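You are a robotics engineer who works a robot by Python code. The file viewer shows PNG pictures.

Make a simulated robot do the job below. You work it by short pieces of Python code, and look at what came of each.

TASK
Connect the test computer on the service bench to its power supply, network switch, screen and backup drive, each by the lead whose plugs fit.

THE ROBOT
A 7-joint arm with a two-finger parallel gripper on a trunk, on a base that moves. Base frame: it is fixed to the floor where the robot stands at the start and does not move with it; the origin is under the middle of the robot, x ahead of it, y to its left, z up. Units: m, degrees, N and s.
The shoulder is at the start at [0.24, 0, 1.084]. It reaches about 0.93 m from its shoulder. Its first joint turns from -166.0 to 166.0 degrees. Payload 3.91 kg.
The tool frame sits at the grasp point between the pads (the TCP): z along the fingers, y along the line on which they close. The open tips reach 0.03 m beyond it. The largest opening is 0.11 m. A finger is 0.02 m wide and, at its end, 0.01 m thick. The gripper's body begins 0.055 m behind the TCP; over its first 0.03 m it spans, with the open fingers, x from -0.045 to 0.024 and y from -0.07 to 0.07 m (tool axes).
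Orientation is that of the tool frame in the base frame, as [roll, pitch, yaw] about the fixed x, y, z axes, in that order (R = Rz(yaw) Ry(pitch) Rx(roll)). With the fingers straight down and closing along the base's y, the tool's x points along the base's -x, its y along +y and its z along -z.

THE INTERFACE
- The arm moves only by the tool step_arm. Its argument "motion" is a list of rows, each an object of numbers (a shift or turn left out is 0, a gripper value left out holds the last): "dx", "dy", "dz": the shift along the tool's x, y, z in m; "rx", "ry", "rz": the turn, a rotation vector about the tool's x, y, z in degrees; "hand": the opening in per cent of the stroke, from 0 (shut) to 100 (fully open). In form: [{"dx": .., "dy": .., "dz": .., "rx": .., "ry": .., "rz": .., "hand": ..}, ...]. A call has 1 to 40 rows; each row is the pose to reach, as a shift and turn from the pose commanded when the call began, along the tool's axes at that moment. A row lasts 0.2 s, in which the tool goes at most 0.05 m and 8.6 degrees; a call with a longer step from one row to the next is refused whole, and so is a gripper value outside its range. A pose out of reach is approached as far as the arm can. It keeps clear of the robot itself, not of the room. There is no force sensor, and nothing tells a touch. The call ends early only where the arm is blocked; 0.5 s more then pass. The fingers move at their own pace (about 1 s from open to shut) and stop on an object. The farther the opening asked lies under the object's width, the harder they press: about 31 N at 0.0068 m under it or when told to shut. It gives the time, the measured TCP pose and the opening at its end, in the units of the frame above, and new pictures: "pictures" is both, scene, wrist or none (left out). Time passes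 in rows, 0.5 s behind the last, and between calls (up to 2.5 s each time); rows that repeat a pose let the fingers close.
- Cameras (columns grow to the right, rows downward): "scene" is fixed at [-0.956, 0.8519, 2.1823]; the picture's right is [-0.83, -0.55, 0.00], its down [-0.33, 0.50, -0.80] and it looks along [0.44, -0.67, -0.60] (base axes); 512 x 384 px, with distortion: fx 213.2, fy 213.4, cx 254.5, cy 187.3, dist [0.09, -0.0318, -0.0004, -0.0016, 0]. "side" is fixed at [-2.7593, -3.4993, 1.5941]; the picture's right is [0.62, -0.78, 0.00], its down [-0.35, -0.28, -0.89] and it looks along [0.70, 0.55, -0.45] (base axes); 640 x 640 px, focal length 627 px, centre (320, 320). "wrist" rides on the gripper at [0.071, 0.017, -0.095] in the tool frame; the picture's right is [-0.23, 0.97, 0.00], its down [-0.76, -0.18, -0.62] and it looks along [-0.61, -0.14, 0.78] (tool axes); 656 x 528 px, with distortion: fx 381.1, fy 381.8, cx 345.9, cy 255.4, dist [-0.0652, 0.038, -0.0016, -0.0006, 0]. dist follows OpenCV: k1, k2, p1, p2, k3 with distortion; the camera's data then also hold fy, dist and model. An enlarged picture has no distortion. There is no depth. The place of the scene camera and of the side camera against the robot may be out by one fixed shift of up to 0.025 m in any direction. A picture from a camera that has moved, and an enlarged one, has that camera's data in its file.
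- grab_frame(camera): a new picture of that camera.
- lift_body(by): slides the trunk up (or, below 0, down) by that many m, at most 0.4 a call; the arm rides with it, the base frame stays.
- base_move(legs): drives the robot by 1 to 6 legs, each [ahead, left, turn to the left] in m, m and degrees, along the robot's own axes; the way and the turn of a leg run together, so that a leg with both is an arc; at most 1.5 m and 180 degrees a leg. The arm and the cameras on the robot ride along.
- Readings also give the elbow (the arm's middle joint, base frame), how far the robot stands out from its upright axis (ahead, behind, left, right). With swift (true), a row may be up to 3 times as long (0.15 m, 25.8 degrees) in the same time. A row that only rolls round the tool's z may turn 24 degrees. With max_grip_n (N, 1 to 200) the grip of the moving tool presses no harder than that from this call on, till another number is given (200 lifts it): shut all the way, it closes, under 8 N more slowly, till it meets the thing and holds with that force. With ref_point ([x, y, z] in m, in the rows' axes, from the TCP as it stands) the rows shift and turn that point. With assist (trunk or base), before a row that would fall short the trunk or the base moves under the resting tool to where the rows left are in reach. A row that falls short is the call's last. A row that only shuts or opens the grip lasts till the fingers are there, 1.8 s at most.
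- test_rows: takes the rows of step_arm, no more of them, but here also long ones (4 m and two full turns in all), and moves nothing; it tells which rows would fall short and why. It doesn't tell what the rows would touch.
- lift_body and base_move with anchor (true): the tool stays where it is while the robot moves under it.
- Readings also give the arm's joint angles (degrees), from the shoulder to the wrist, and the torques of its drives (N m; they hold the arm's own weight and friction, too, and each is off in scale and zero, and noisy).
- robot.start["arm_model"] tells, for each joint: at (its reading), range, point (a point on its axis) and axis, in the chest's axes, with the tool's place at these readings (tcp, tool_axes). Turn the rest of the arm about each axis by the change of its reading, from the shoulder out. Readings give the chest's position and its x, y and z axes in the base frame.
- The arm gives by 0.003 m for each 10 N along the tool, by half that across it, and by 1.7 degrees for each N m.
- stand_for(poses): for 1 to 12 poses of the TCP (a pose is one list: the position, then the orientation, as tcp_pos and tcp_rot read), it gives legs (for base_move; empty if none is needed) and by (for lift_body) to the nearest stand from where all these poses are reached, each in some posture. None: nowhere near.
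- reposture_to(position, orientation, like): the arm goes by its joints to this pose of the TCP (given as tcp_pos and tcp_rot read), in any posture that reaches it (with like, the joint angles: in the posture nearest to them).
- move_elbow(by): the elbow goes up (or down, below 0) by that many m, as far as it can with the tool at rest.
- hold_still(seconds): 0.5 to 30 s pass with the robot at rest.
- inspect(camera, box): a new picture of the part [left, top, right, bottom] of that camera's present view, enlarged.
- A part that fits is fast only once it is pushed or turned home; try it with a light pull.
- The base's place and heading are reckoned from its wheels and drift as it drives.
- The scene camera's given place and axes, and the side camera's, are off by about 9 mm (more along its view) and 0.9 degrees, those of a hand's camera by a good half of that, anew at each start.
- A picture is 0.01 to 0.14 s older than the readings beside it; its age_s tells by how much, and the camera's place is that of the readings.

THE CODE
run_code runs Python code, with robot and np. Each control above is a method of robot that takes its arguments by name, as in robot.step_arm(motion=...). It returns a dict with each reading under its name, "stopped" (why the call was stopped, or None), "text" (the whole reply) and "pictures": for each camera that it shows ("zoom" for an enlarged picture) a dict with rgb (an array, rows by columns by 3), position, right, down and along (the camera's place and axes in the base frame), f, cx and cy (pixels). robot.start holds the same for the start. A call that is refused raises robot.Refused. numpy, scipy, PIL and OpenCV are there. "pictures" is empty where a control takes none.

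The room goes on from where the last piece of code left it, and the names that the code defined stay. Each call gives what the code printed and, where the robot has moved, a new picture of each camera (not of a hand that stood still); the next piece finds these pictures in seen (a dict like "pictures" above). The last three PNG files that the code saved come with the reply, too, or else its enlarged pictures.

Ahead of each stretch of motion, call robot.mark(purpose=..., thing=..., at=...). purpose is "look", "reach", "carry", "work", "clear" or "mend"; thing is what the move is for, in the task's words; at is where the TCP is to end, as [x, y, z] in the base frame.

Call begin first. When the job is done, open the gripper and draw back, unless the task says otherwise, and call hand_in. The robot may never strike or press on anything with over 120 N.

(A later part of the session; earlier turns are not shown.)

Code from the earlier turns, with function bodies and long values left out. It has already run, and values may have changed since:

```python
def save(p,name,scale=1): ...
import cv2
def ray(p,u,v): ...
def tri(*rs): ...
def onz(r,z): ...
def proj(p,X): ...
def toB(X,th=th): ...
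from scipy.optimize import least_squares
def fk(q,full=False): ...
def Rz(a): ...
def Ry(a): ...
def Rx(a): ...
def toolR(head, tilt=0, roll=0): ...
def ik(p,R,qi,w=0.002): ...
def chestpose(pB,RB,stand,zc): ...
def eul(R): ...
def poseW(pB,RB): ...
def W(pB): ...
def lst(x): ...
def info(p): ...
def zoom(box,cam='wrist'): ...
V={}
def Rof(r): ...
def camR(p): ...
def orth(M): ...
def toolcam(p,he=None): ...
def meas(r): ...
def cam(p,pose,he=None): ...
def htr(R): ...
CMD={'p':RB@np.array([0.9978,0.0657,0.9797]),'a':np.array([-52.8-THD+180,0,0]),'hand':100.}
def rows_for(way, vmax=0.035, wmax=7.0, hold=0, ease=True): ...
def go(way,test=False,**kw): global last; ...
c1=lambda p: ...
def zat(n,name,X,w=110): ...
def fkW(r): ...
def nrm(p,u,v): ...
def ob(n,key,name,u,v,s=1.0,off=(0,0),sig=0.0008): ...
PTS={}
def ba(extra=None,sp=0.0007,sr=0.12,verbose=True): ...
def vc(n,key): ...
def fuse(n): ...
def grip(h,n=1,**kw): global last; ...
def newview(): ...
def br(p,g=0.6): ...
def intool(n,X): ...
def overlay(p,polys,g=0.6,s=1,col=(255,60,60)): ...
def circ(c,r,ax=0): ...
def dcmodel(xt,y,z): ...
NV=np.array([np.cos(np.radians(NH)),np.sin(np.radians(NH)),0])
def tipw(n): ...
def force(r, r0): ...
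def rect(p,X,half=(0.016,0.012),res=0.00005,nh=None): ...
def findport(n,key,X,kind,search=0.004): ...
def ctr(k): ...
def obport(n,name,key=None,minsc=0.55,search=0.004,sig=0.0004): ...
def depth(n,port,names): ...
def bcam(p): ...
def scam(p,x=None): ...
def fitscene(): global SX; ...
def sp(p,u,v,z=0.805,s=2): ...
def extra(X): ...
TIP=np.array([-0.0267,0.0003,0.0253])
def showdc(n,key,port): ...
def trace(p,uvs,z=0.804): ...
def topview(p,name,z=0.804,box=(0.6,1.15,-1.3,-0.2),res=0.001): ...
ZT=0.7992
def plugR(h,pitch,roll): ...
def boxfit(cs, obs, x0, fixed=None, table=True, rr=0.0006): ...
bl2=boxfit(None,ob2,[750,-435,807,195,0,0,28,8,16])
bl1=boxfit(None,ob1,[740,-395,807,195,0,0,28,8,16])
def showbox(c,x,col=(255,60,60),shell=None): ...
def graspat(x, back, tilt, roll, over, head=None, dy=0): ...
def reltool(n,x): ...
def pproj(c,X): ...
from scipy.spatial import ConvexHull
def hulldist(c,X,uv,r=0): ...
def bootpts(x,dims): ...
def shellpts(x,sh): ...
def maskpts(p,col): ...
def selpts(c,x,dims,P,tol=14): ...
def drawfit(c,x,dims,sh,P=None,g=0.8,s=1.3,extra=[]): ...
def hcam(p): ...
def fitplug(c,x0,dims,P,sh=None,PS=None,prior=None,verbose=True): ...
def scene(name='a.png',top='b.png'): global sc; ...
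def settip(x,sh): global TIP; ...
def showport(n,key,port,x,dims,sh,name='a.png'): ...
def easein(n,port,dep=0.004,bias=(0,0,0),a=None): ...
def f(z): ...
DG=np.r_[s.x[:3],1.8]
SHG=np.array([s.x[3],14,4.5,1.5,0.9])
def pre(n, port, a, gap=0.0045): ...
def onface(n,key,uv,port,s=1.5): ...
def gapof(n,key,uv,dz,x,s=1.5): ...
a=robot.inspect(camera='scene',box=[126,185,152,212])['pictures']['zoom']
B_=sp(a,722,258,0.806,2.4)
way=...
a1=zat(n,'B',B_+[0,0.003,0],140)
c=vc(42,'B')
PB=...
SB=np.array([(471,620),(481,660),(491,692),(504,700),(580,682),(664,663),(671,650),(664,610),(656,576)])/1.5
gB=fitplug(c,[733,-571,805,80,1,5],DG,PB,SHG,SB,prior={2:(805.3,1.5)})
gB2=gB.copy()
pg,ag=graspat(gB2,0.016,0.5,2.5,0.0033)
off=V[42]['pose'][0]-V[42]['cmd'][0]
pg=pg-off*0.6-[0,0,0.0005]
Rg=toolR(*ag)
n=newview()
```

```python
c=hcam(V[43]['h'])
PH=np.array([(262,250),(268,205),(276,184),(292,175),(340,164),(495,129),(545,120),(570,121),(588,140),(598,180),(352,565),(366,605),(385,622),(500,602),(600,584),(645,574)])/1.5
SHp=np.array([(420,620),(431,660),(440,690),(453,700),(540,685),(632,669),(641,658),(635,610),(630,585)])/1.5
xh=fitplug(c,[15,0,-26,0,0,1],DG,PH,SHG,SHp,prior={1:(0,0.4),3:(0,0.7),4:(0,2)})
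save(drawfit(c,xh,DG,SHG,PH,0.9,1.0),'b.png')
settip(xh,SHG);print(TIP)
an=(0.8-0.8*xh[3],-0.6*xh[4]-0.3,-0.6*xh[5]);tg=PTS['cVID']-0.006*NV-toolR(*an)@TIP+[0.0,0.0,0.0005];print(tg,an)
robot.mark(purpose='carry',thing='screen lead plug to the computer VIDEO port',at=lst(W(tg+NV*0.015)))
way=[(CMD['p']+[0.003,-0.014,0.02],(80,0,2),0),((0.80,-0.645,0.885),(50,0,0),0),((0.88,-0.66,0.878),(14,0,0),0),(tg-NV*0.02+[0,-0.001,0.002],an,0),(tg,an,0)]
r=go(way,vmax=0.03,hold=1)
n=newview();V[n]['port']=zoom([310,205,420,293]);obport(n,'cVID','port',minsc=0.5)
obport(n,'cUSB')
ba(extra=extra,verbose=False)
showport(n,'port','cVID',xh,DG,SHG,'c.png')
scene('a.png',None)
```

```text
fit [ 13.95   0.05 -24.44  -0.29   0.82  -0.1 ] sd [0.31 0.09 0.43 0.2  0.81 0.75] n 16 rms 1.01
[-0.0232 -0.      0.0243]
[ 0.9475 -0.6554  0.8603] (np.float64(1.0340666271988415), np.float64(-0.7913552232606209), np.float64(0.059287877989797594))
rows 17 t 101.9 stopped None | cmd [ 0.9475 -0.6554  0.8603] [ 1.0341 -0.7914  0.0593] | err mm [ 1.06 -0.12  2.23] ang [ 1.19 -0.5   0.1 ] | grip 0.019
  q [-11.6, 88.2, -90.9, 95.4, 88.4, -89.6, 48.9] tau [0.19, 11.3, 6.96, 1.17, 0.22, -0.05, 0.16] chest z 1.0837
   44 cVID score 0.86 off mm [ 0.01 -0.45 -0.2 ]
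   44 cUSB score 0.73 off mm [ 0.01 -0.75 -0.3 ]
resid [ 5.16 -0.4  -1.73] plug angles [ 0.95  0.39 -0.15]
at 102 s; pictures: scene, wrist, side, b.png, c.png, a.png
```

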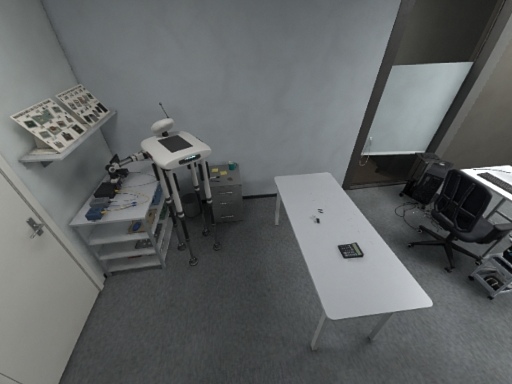

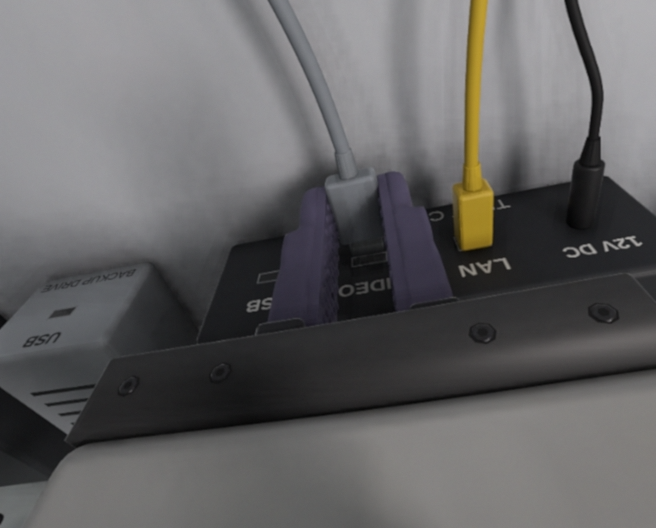

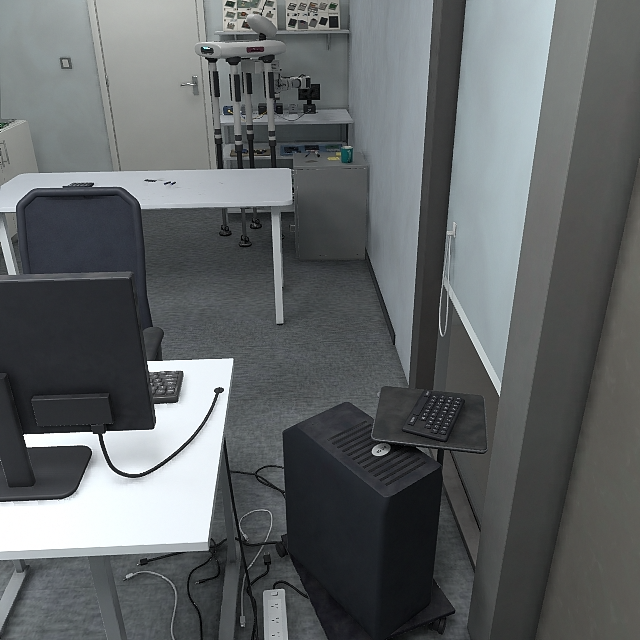

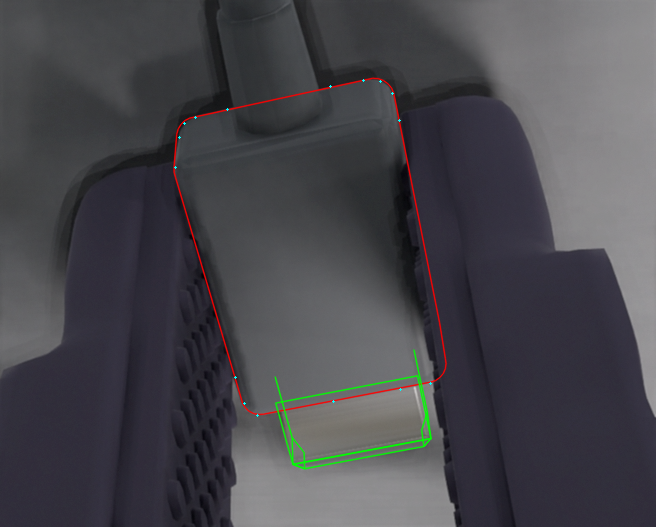

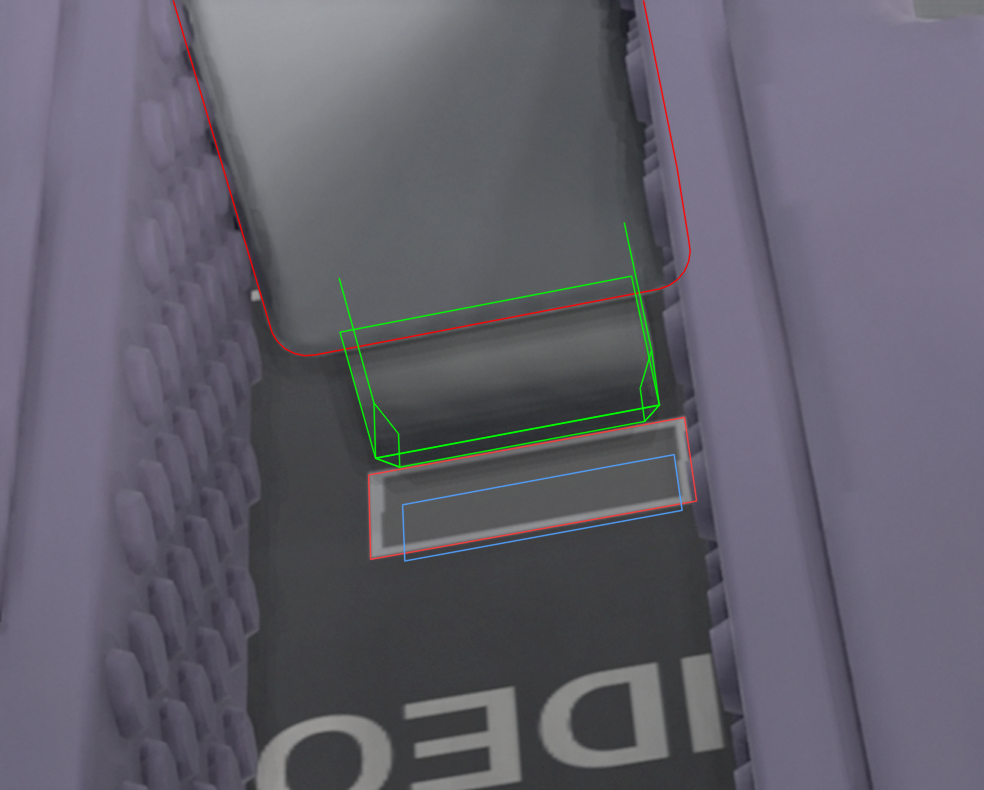

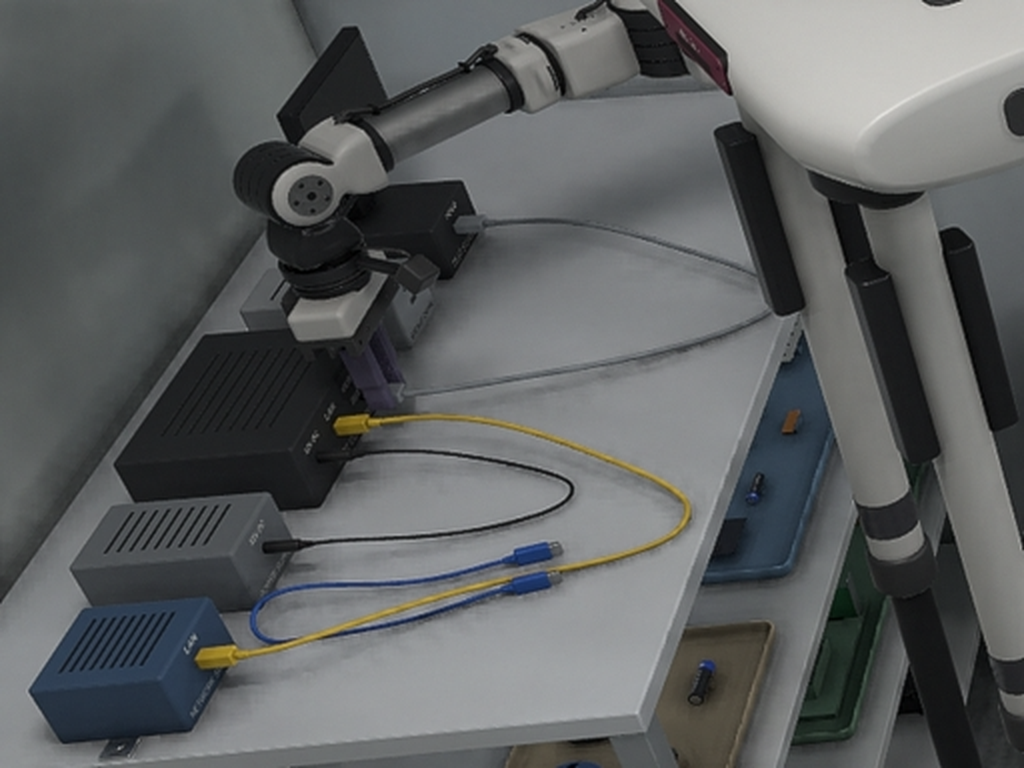

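```python
from scipy.ndimage import map_coordinates,gaussian_filter
def outline(c,X,r,step=4):
    Pp,d=pproj(c,X);t=np.linspace(0,2*np.pi,48,endpoint=False)
    Q=np.vstack([p+max(r,1e-6)*c['f']/dd*np.c_[np.cos(t),np.sin(t)] for p,dd in zip(Pp,d)]);H=Q[ConvexHull(Q).vertices];H=np.vstack([H,H[:1]])
    s=np.r_[0,np.cumsum(np.linalg.norm(np.diff(H,axis=0),axis=1))];ss=np.arange(0,s[-1],step)
    at=lambda u:np.c_[np.interp(u%s[-1],s,H[:,0]),np.interp(u%s[-1],s,H[:,1])]
    P=at(ss);T=at(ss+1.5)-at(ss-1.5);T/=np.linalg.norm(T,axis=1)[:,None]
    return P,T,np.c_[T[:,1],-T[:,0]]
def edgepts(c,x,dims,sh,rad=3.5,minG=1.5):
    f=gaussian_filter(c['rgb'].astype(np.float32),(0.7,0.7,0));g=f.mean(2);s=f.sum(2)+1
    fin=((f[...,2]-f[...,1])/s>0.03)&((f[...,0]-f[...,1])/s>0.002)
    fin=cv2.dilate(cv2.morphologyEx(fin.astype(np.uint8),cv2.MORPH_OPEN,np.ones((5,5))),np.ones((7,7)))
    R=plugR(*x[3:6]);rel=(x[:3]+np.array([(-dims[0]+a,b*4.6,c_*4.6) for a in(1,-14) for b in(-1,1) for c_ in(-1,1)])@R.T)*1e-3
    out=[]
    for k,(X,r) in enumerate(((bootpts(x,dims),dims[3]*1e-3),(shellpts(x,sh),0))):
        P,T,N=outline(c,X,r);ok=(P[:,0]>8)&(P[:,1]>8)&(P[:,0]<g.shape[1]-8)&(P[:,1]<g.shape[0]-8);P,T,N=P[ok],T[ok],N[ok]
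        ok=fin[P[:,1].astype(int),P[:,0].astype(int)]==0
        ok&=(hulldist(c,rel,P)>0) if k==0 else (hulldist(c,bootpts(x,dims),P,dims[3]*1e-3)>5)
        P,T,N=P[ok],T[ok],N[ok];ds=np.arange(-rad-1,rad+1.01,0.25)
        prof=sum(map_coordinates(g,np.moveaxis((P+T*a)[:,None,::-1]+ds[None,:,None]*N[:,None,::-1]-0.5,2,0),order=1) for a in(-2,0,2))/3
        G_=np.abs(prof[:,8:]-prof[:,:-8])/2;j=G_.argmax(1);ok=(G_.max(1)>minG)&(j>0)&(j<G_.shape[1]-1)
        out.append((P+N*ds[4:-4][j][:,None])[ok])
    return out
V[44]['h']=zoom([285,150,435,270])
xA=np.array([15.98,-0.23,-29.31,-1,-1.69,-0.48]);xB=xh.copy()
gsets=[(hcam(V[29]['h']),0),(hcam(V[30]['h']),0),(hcam(V[31]['port']),0),(hcam(V[43]['h']),1),(hcam(V[44]['h']),1),(hcam(V[44]['port']),1)]
z=np.r_[DG,SHG,xA,xB]
for it in range(3):
    E=[edgepts(c,z[9+6*k:15+6*k],z[:4],z[4:9],rad=4-it*0.7) for c,k in gsets]
    def f(z):
        r=[]
        for (c,k),(Pb,Ps) in zip(gsets,E):
            x=z[9+6*k:15+6*k];r+=[hulldist(c,bootpts(x,z[:4]),Pb,z[3]*1e-3)/1.5,hulldist(c,shellpts(x,z[4:9]),Ps)/1.5]
        r.append((z[:9]-np.r_[28.5,20,10,1.8,9.3,14,4.5,1.5,0.9])/[1,0.3,0.3,0.4,0.7,0.3,0.2,0.3,0.2])
        r.append([(z[11]+29.9)/0.1,z[13]/0.7,z[19]/1.5,z[14]/1,z[20]/1])
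        return np.concatenate(r)
    s=least_squares(f,z,loss='soft_l1');z=s.x;print(np.round(z,2),np.std(s.fun))
print(np.round(np.sqrt(np.diag(np.linalg.inv(s.jac.T@s.jac))),2))
ims=[drawfit(c,z[9+6*k:15+6*k],z[:4],z[4:9],np.vstack(e),0.7,1.3) for (c,k),e in zip(gsets,E)]
save(np.vstack([np.hstack([ims[1],ims[2]]),np.hstack([ims[4],ims[5]])]),'a.png')
```

```text
[ 28.47  20.15  10.88   2.12   8.67  14.07   4.47   1.6    0.7   16.69  -0.13 -29.9   -0.29   0.18   0.54  15.14  -0.06 -25.71   0.22   4.65   1.08] 0.6504267820895296
[ 28.51  20.18  10.92   2.13   8.66  14.11   4.45   1.59   0.66  16.69  -0.1  -29.89  -0.23  -0.04   0.61  15.27  -0.08 -25.89   0.22   4.68   1.1 ] 0.600091992209893
[ 28.52  20.2   10.89   2.14   8.68  14.15   4.48   1.65   0.73  16.7   -0.09 -29.89  -0.19  -0.03   0.72  15.32  -0.09 -25.93   0.19   4.82   1.01] 0.4835616588829725
[0.13 0.06 0.24 0.07 0.18 0.04 0.19 0.11 0.06 0.14 0.02 0.1  0.09 0.59 0.23 0.2  0.03 0.19 0.09 0.73 0.24]
at 102 s; pictures: a.png
```

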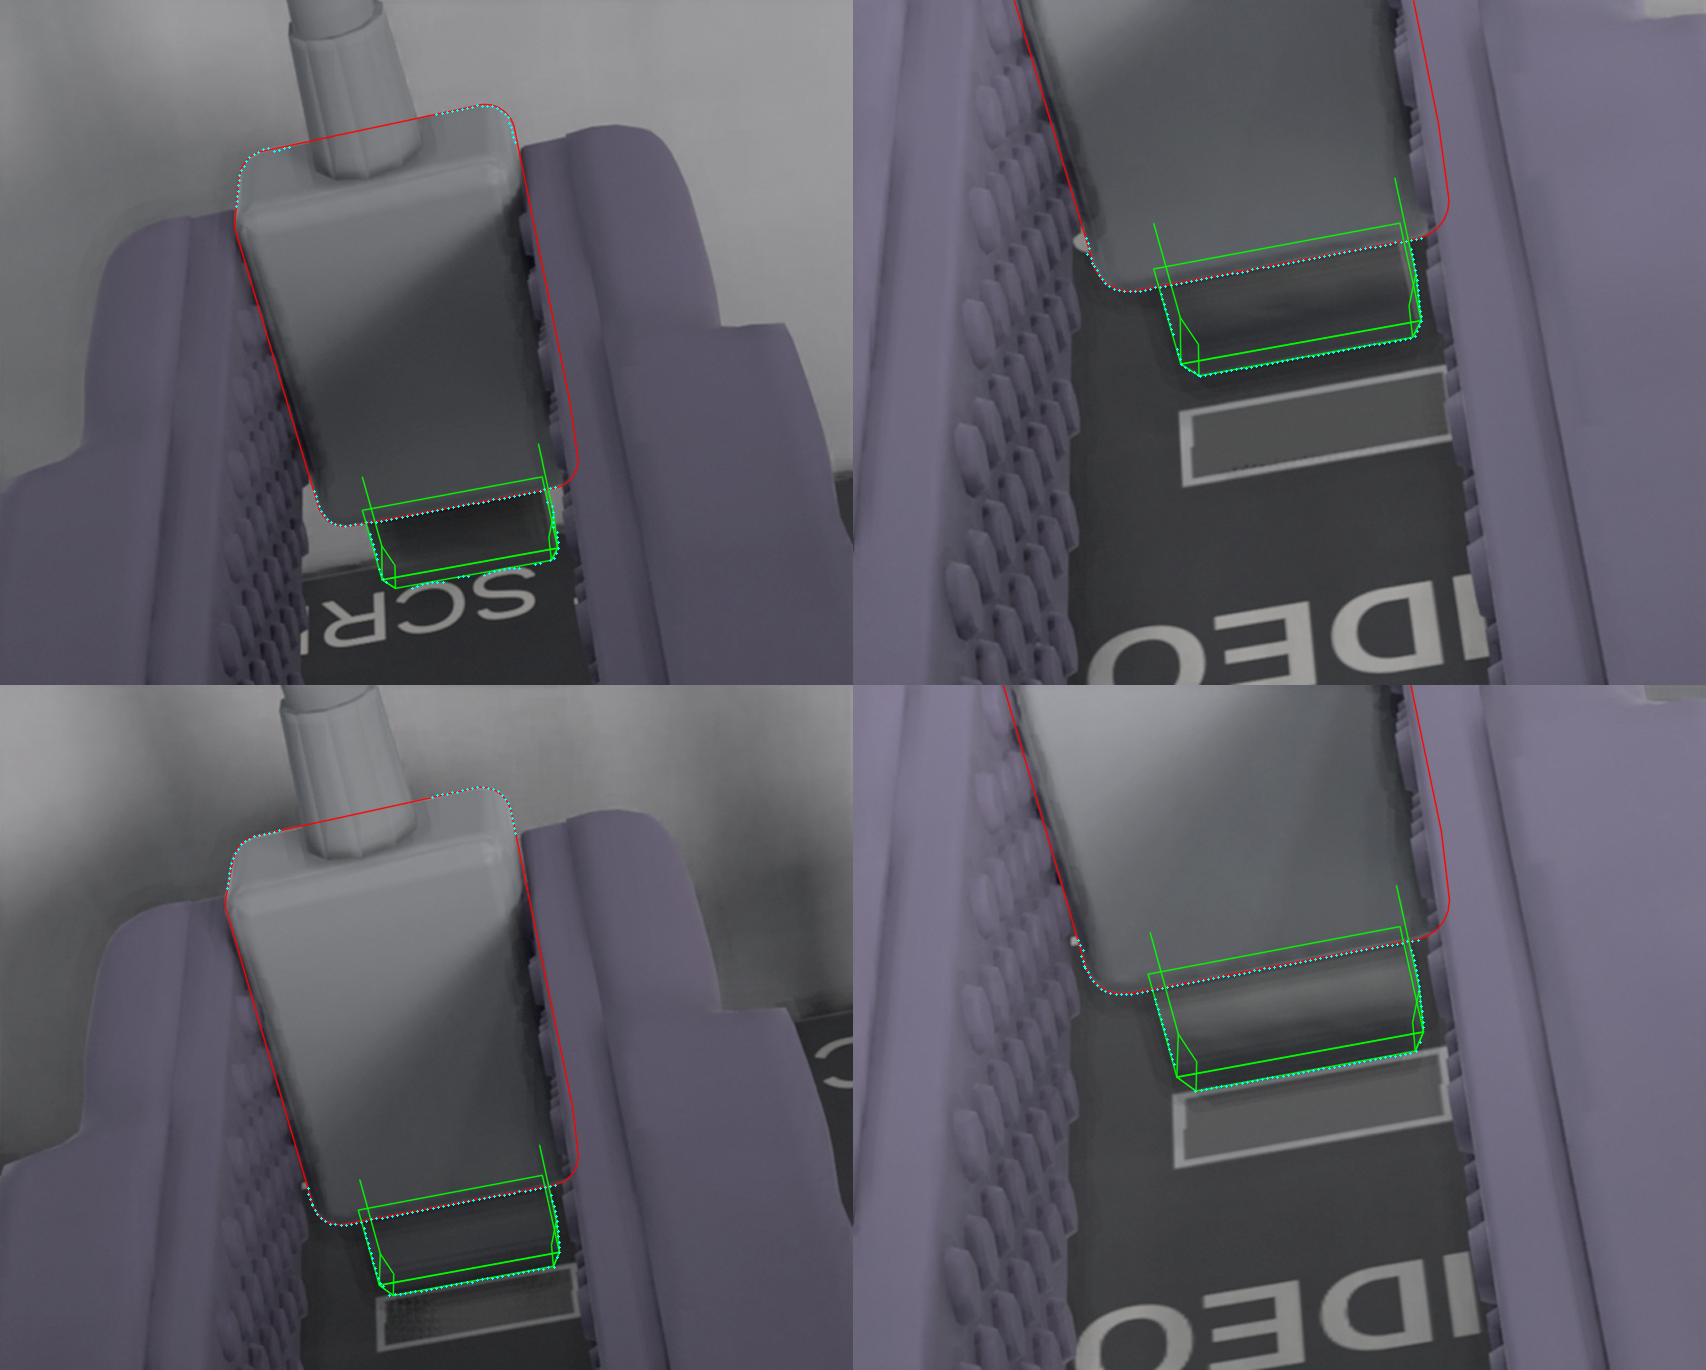

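```python
DG=z[:4].copy();SHG=z[4:9].copy();xh=np.array([15.25,-0.08,-25.9,0.1,2.0,0.7]);settip(xh,SHG)
print((PTS['cVID']-tipw(44))*1e3)
robot.mark(purpose='work',thing='push the screen plug into the computer',at=lst(W(CMD['p']+NV*0.0135)))
r=easein(44,'cVID',0.0042,(0,0,0.0001),(0.9,-1.1,-0.3))
n=newview();F=force(r,V[44]['r']);print(F);V[n]['port']=zoom([310,195,420,283])
depth(n,'cVID',('cUSB',))
save(br(V[n]['port'],0.6),'a.png',1.5)
```

```text
[ 4.4469 -0.3525 -0.4307]
rows 4 t 103.2 stopped None | cmd [ 0.9562 -0.6557  0.8599] [ 0.9 -1.1 -0.3] | err mm [-0.49  0.09  0.46] ang [ 0.79 -1.3  -0.4 ] | grip 0.0189
  q [-12.9, 88.2, -90.9, 92.8, 88.8, -90.4, 48.1] tau [-0.34, 11.81, 8.08, 0.02, -0.44, 0.37, 0.07] chest z 1.0837
[ 3.4 -0.1  0.6]
   45 cUSB score 0.82 off mm [ 0.01 -0.75 -0.05]
view 45 depth mm 2.45 resid [-2.45  0.36  1.2 ] fit-cmd [-0.66  0.32  0.05]
at 103 s; pictures: scene, wrist, side, a.png
```

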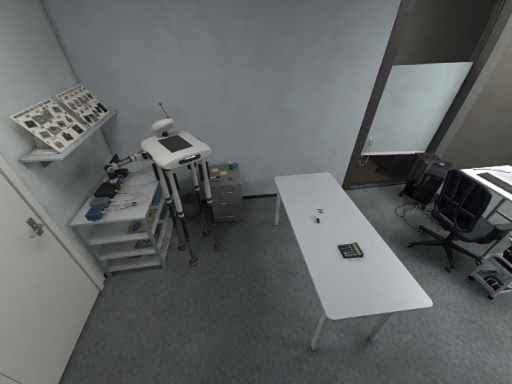

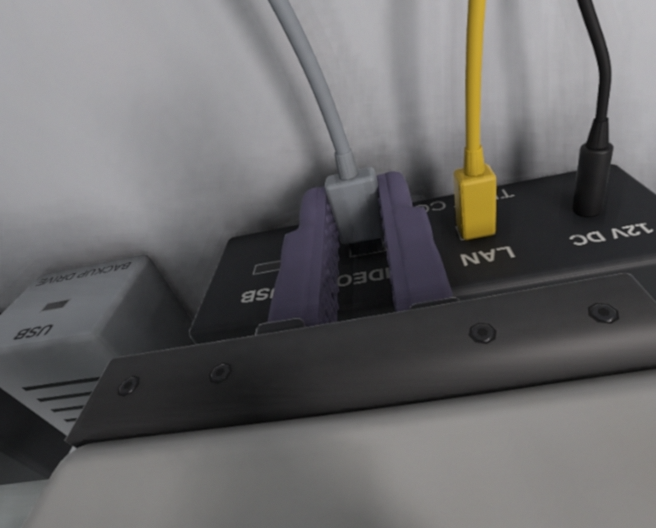

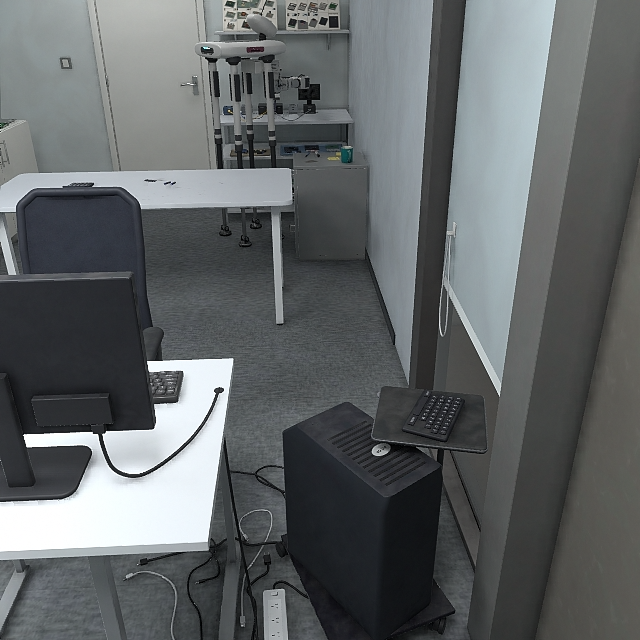

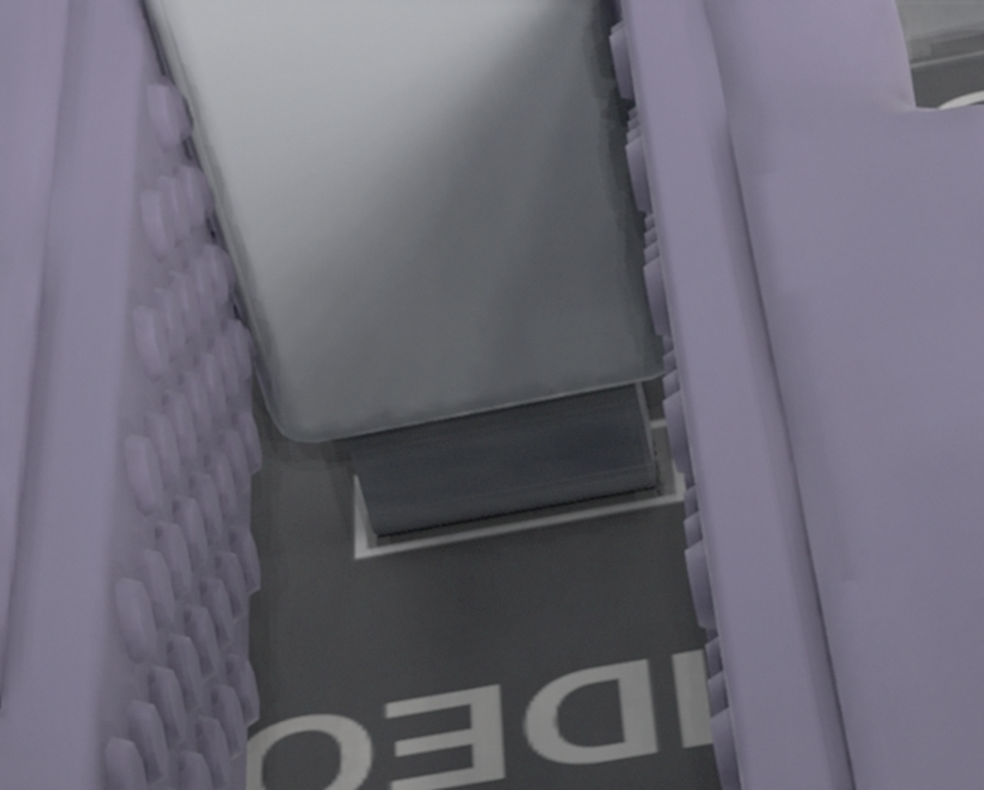

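```python
r=go([(CMD['p']+NV*0.0112+[0,0.0001,0.0002],None,0)],vmax=0.004)
n=newview();print(force(r,V[44]['r']));V[n]['port']=zoom([310,195,420,283]);depth(n,'cVID',('cUSB',))
if (tipw(n)-PTS['cVID'])@NV>0.008:
    back=(V[n]['cmd'][0]-V[n]['fit'][0])@NV+0.0017
    r=go([(CMD['p']-NV*back,None,0)],vmax=0.004)
    n=newview();print(force(r,V[44]['r']));V[n]['port']=zoom([310,195,420,283]);depth(n,'cVID',('cUSB',))
save(np.hstack([br(V[n-1]['port'],0.7),br(V[n]['port'],0.7)]),'c.png')
for k in (44,45): zat_=None
V[n]['bk']=zoom([0,250,110,338])
save(br(V[n]['bk'],0.8),'a.png')
scene('x.png','b.png')
```

```text
rows 5 t 104.4 stopped None | cmd [ 0.9674 -0.6554  0.8601] [ 0.9 -1.1 -0.3] | err mm [-3.34 -0.02 -0.04] ang [ 0.79 -1.8  -0.5 ] | grip 0.0189
  q [-14.2, 88.0, -90.8, 90.3, 89.1, -90.8, 46.9] tau [-0.75, 12.28, 8.87, -1.75, -1.97, 1.62, 0.05] chest z 1.0838
[11.9 -0.1 -1.6]
   46 cUSB score 0.89 off mm [ 0.01 -0.45 -0.75]
view 46 depth mm 9.95 resid [-9.95  0.08  1.6 ] fit-cmd [-4.13  0.32 -0.35]
rows 3 t 105.0 stopped None | cmd [ 0.9615 -0.6555  0.8601] [ 0.9 -1.1 -0.3] | err mm [ 2.2   0.04 -0.24] ang [ 0.79 -1.2  -0.3 ] | grip 0.0189
  q [-13.8, 88.8, -91.5, 91.2, 89.4, -89.7, 47.4] tau [-0.2, 11.93, 7.55, 0.94, 0.22, 0.1, 0.08] chest z 1.0834
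[0.4 0.5 1.3]
   47 cUSB score 0.89 off mm [ 0.01 -0.55 -0.55]
view 47 depth mm 10.02 resid [-10.02  -0.07   1.1 ] fit-cmd [ 1.5   0.53 -0.12]
at 105 s; pictures: scene, wrist, side, a.png, x.png, b.png
```

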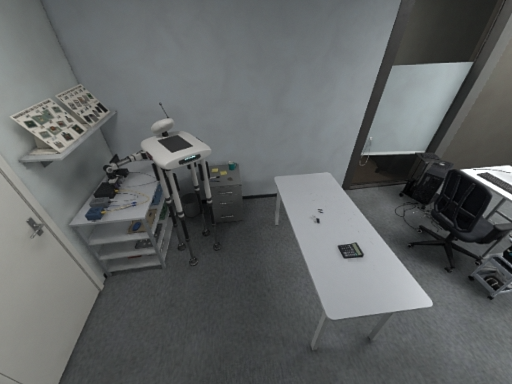

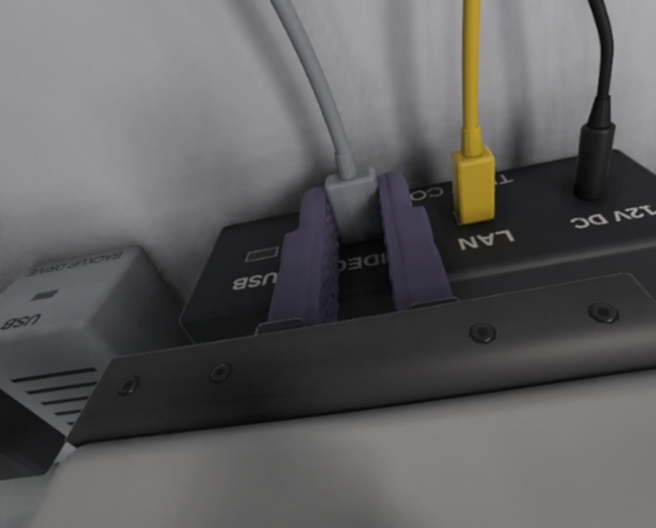

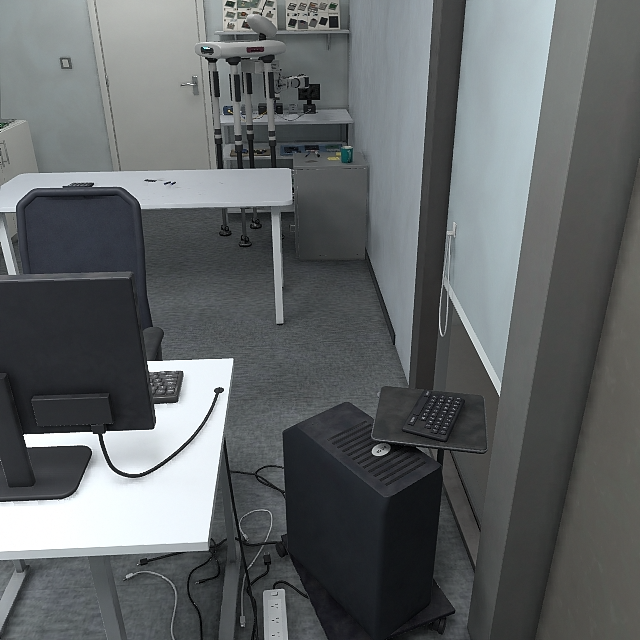

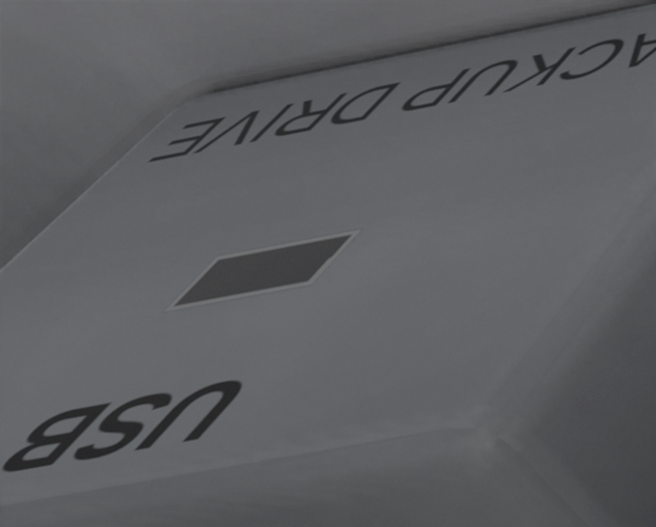

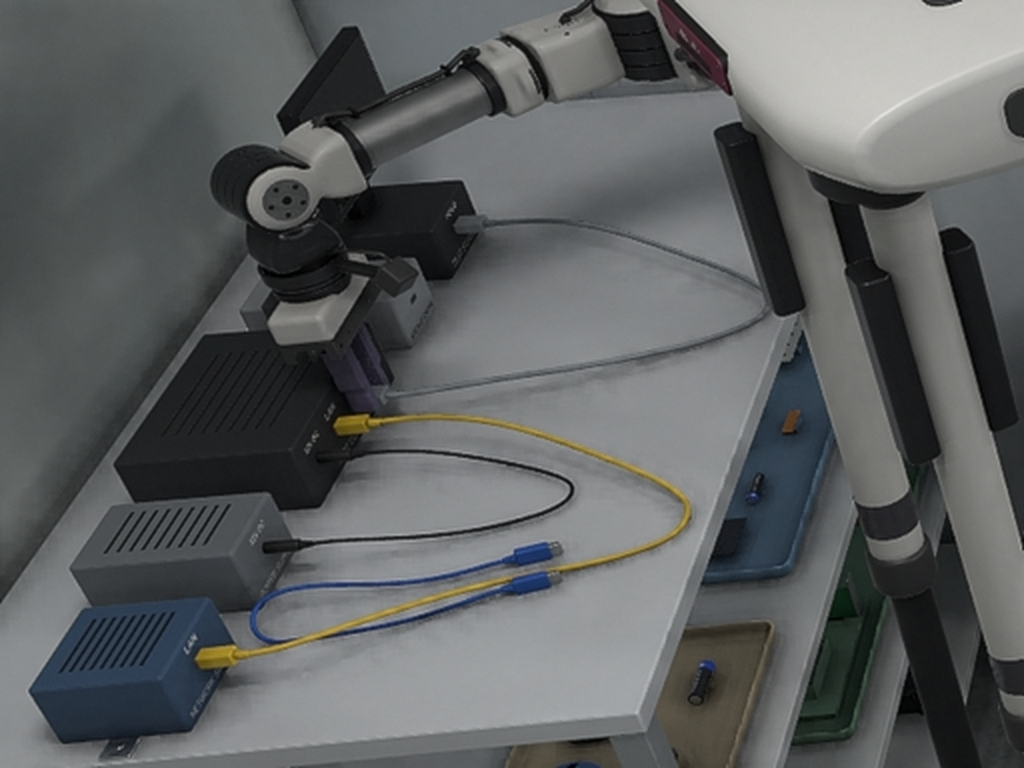

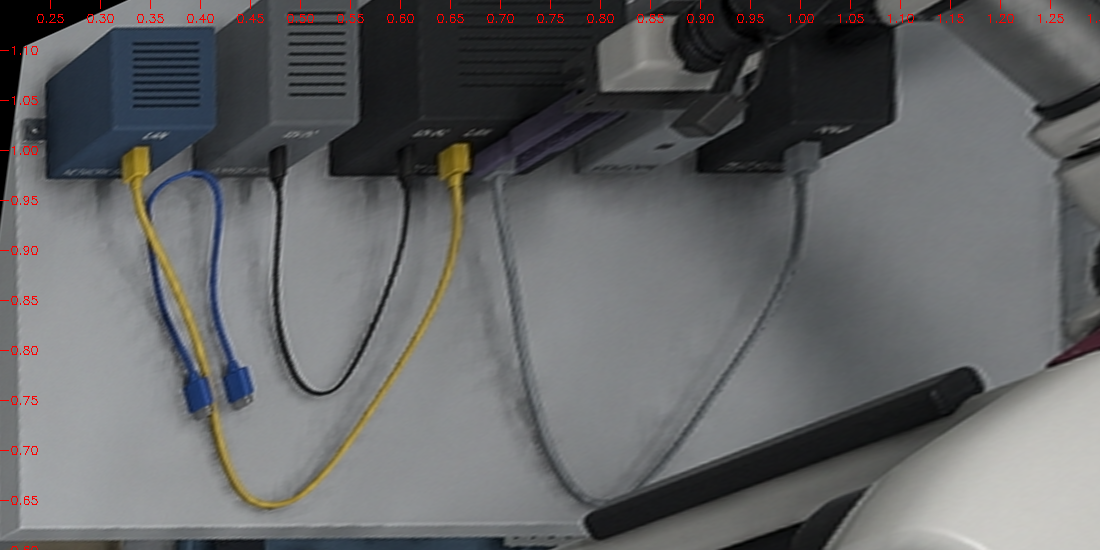

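View /workdir/runs/start0/c.png

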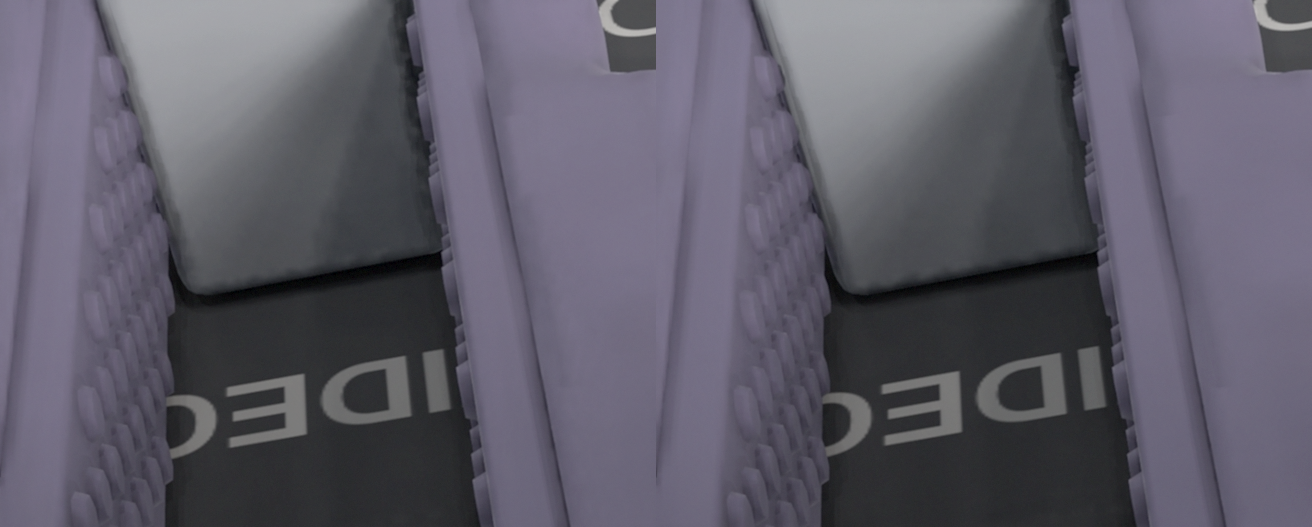

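```python
a_,b_=PTS['cDC'],PTS['cUSB'];PTS['bk']=a_+(b_-a_)*(-0.817-a_[1])/(b_[1]-a_[1])
obport(47,'bk','bk',minsc=0.4);obport(30,'bk','Pbk',minsc=0.4)
ba(extra=extra,verbose=False);print(PTS['bk'],PTS['cUSB'],PTS['cVID'],PTS['scr'])
a=robot.inspect(camera='scene',box=[104,196,140,216])['pictures']['zoom'];save(a,'a.png',2.4)
b=robot.inspect(camera='side',box=[222,100,256,130])['pictures']['zoom'];save(b,'b.png',1.6)
```

```text
47 bk score 0.69 off mm [ 0.   -0.35 -0.15]
   30 bk score 0.55 off mm [ 0.01 -1.05 -0.05]
[ 0.9778 -0.8177  0.8346] [ 0.9768 -0.7011  0.8349] [ 0.9764 -0.655   0.835 ] [ 0.9789 -0.9523  0.8345]
at 105 s; pictures: a.png, b.png
```

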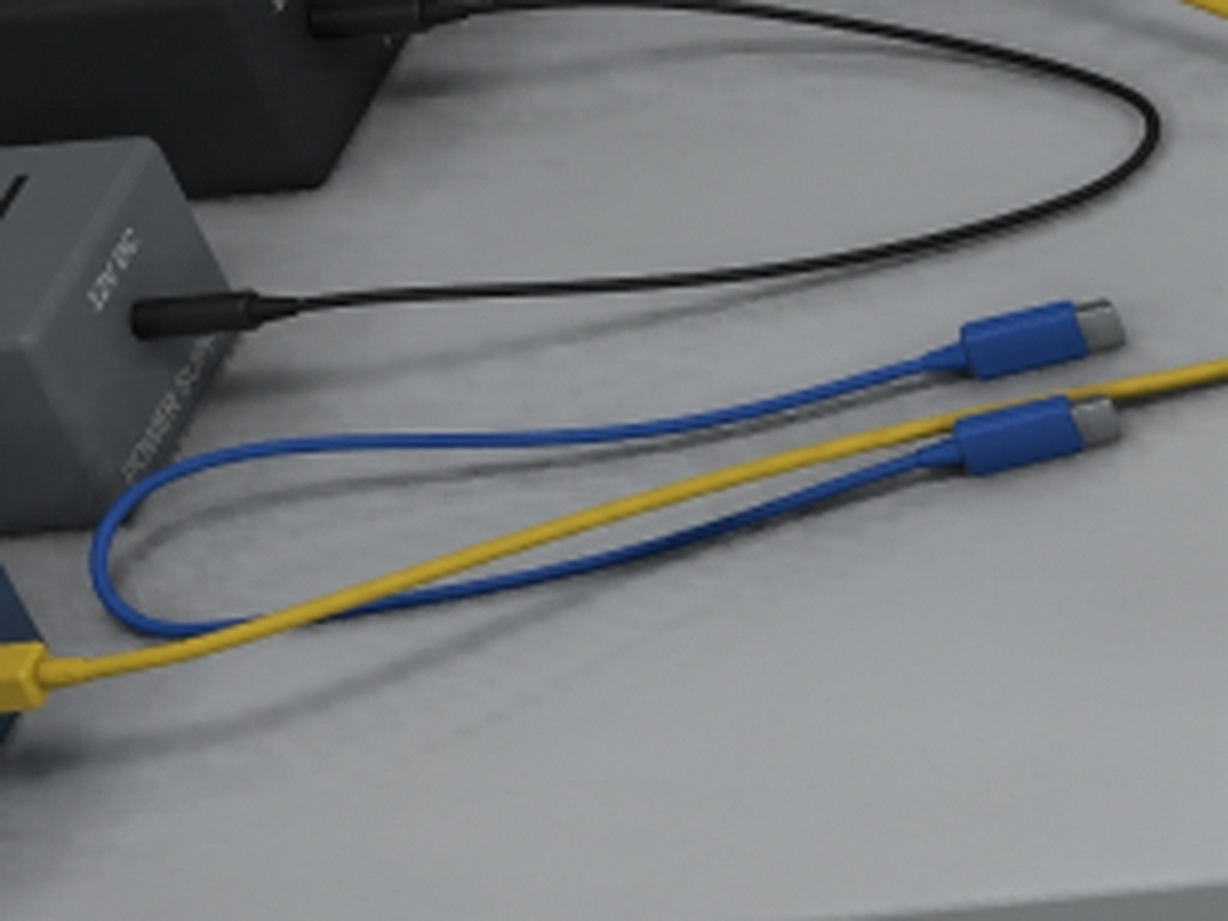

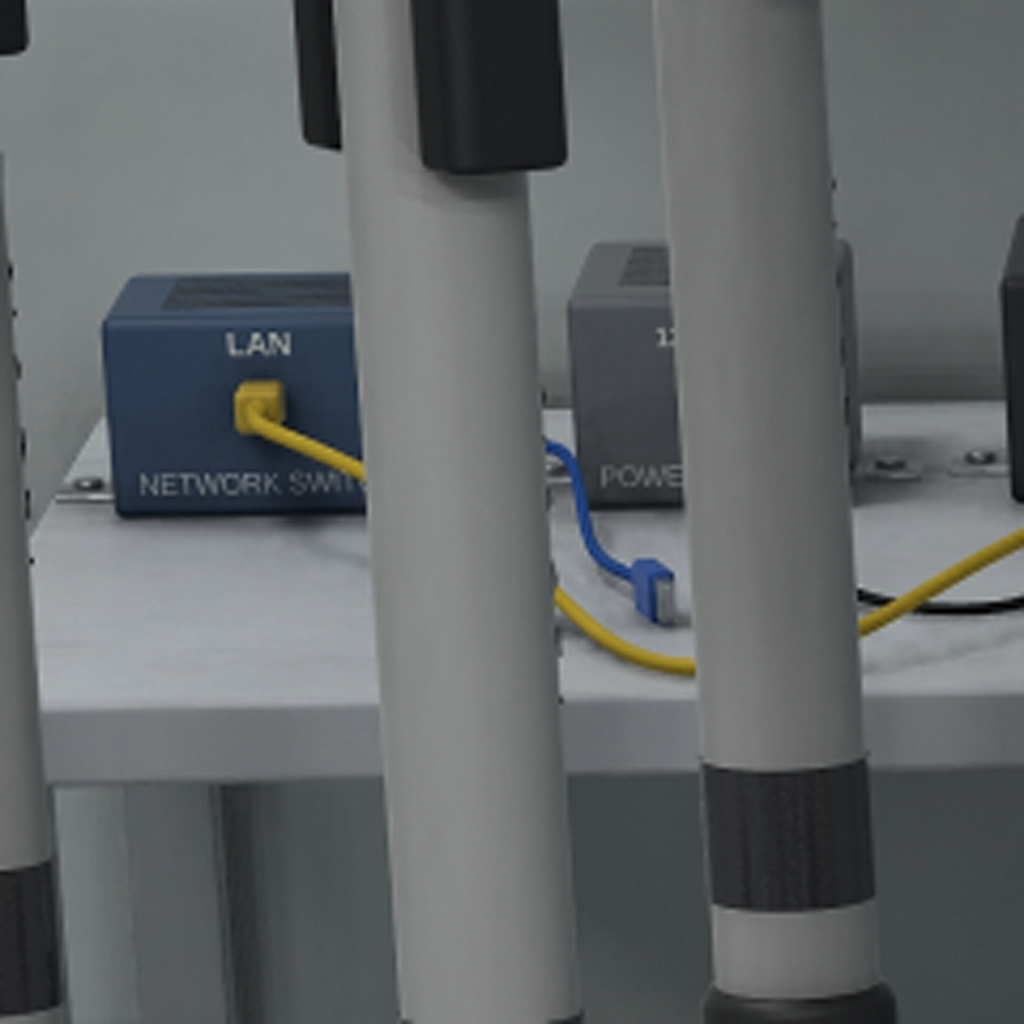

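```python
c1=vc(1,'grey');c2=vc(12,'grey')
Pb1=np.array([(45,3),(100,105),(155,208),(168,216),(250,168),(322,112),(340,75),(330,35)],float)
Ps1=np.array([(194,208),(210,238),(222,258),(238,267),(290,233),(347,196),(351,170),(335,128)],float)
Pb2=np.array([(66,5),(100,120),(122,190),(150,214),(300,150),(500,48)],float)
Ps2=np.array([(202,197),(222,262),(240,323),(266,348),(400,290),(557,219),(565,177),(547,100),(530,36)],float)
def f(x): return np.r_[hulldist(c1,bootpts(x,DG),Pb1,0.0021),hulldist(c1,shellpts(x,SHG),Ps1),hulldist(c2,bootpts(x,DG),Pb2,0.0021)/2,hulldist(c2,shellpts(x,SHG),Ps2)/2,(bootpts(x,DG)[:,2].min()-0.0021-ZT)/0.0007]
s=least_squares(f,[695,-622,808,113,0,15],loss='soft_l1');print('grey at start',np.round(s.x,1),np.std(s.fun))
c=vc(1,'blue');DB=np.array([28,16,8,1.6]);SHB=np.array([9.5,12,4.5,1.6,0.7])
xs=[np.r_[bl2[:5],-90],np.r_[bl1[:5],-90]];z=np.r_[DB,SHB,xs[0],xs[1]]
for it in range(4):
    E=[edgepts(c,z[9+6*k:15+6*k],z[:4],z[4:9],rad=6-it,minG=2) for k in (0,1)]
    def f(z):
        r=[]
        for k,(Pb,Ps) in enumerate(E):
            x=z[9+6*k:15+6*k];r+=[hulldist(c,bootpts(x,z[:4]),Pb,z[3]*1e-3)/1.5,hulldist(c,shellpts(x,z[4:9]),Ps)/1.5,[(bootpts(x,z[:4])[:,2].min()-z[3]*1e-3-ZT)/0.0005,x[4]/1,(x[5]+90)/2]]
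        r.append((z[:9]-np.r_[28.5,16,8,1.6,9.5,12,4.5,1.6,0.7])/[1,0.5,0.5,0.4,1.5,0.2,0.2,0.3,0.2])
        return np.concatenate(r)
    s=least_squares(f,z,loss='soft_l1');z=s.x
print(np.round(z,2),np.std(s.fun));DB=z[:4].copy();SHB=z[4:9].copy();bl2f=z[9:15].copy();bl1f=z[15:21].copy()
save(np.hstack([drawfit(c,z[9+6*k:15+6*k],DB,SHB,np.vstack(E[k]),0.8,1.3) for k in (0,1)]),'a.png')
f_=V[47]['full']
for uv in [(108,358),(67,440),(625,274),(75,447),(25,527)]:
    o,d=ray(toolcam(f_),*uv);print(uv,o+d*(0.024-o[0])/d[0])
```

```text
grey at start [ 695.9 -623.8  810.7  112.7    7.5   23. ] 1.830459942147579
[  26.8    17.68    6.79    1.51    9.2    11.84    4.44    1.82    0.9   749.89 -437.21  808.02  193.54   -1.14  -93.01  740.14 -399.35  808.13
  192.71   -0.5   -87.74] 0.6307022742512342
(108, 358) [ 0.024  -0.0539 -0.0563]
(67, 440) [ 0.024  -0.0525 -0.0748]
(625, 274) [ 0.024   0.0531 -0.0569]
(75, 447) [ 0.024  -0.0497 -0.0763]
(25, 527) [ 0.024  -0.0506 -0.0882]
at 105 s; pictures: a.png
```

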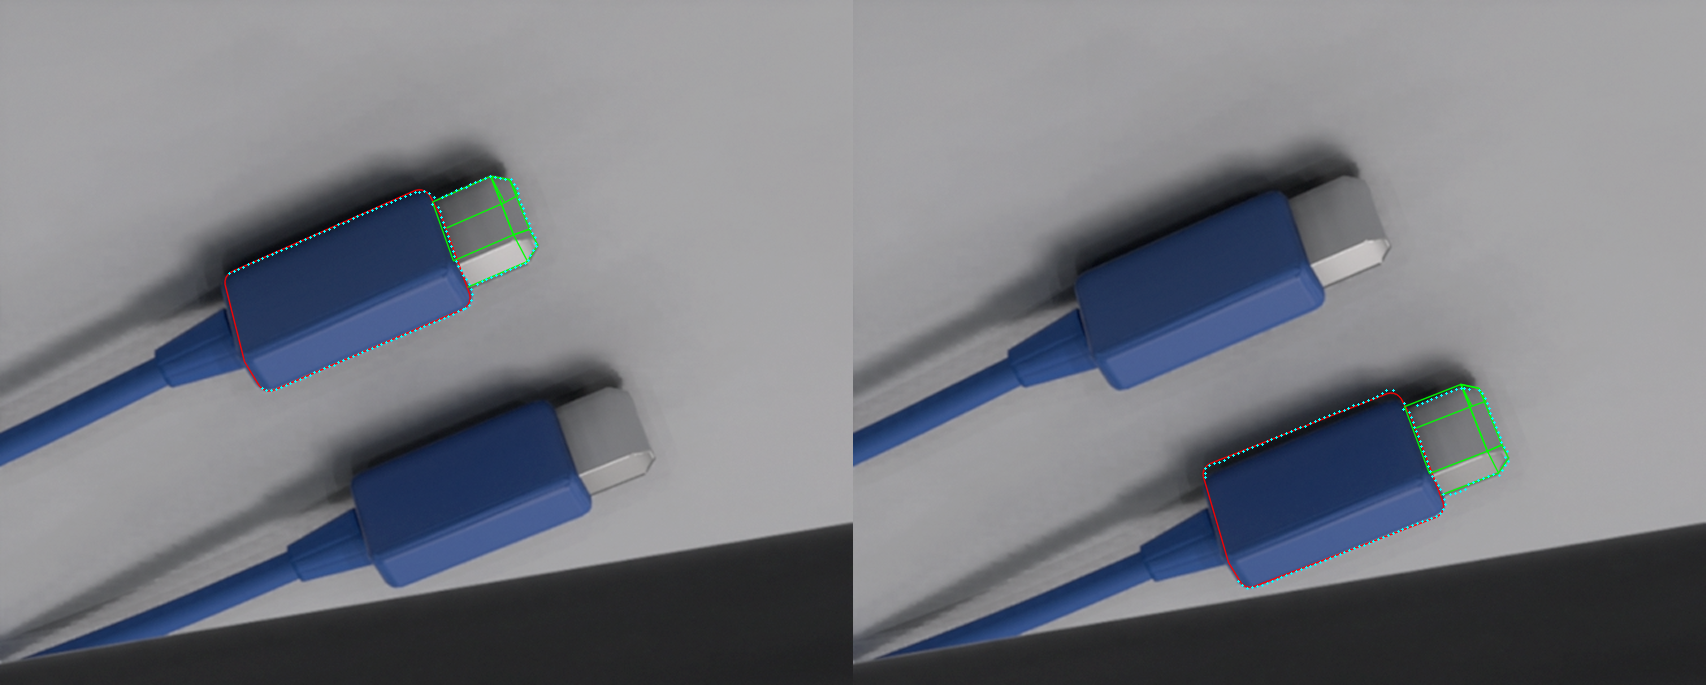

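```python
robot.mark(purpose='clear',thing='screen plug in the computer',at=lst(W(CMD['p']+[-0.005,0,0.03])))
r=go([(CMD['p']+NV*0.0015,None,29)],hold=1)
C2=bl2f[:3]*1e-3-plugR(*bl2f[3:6])[:,0]*0.0134;print(C2)
robot.mark(purpose='reach',thing='backup drive lead, plug for the computer',at=lst(W(C2+[0,0,0.031])))
ag=(13.5,0,0);pg=C2+[0,0,0.03+0.035]
way=[(CMD['p']+[-0.006,0,0.03],(1,0,0),29),((0.87,-0.56,0.912),(7,0,0),25),(pg+[0.015,-0.015,0.02],(12,0,0),20),(pg,ag,19)]
r=go(way,vmax=0.04,hold=1)
n=newview();print(n)
a1=zat(n,'b2',C2,130);b1=zat(n,'b1',bl1f[:3]*1e-3+[0.012,0.003,0],130)
save(np.hstack([drawfit(vc(n,'b2'),bl2f,DB,SHB,None,0.8),drawfit(vc(n,'b1'),bl1f,DB,SHB,None,0.8)]),'a.png')
```

```text
rows 3 t 106.0 stopped None | cmd [ 0.963  -0.6555  0.8601] [ 0.9 -1.1 -0.3] | err mm [0.19 0.2  1.66] ang [ 0.89 -0.8  -0.4 ] | grip 0.0319
  q [-13.7, 88.9, -91.4, 91.3, 89.1, -89.5, 47.2] tau [0.62, 11.19, 6.8, 1.31, 0.16, -0.03, 0.06] chest z 1.0835
[ 0.7629 -0.4341  0.8083]
rows 12 t 108.7 stopped None | cmd [ 0.7629 -0.4341  0.8733] [13.5  0.   0. ] | err mm [ 0.77  1.22 -1.09] ang [13.79  0.1  -0.3 ] | grip 0.0213
  q [-32.4, 90.5, -90.6, 118.9, 90.1, -89.3, 80.8] tau [0.0, 8.86, 6.9, 0.96, 0.34, -0.02, 0.15] chest z 1.0794
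48
at 109 s; pictures: scene, wrist, side, a.png
```

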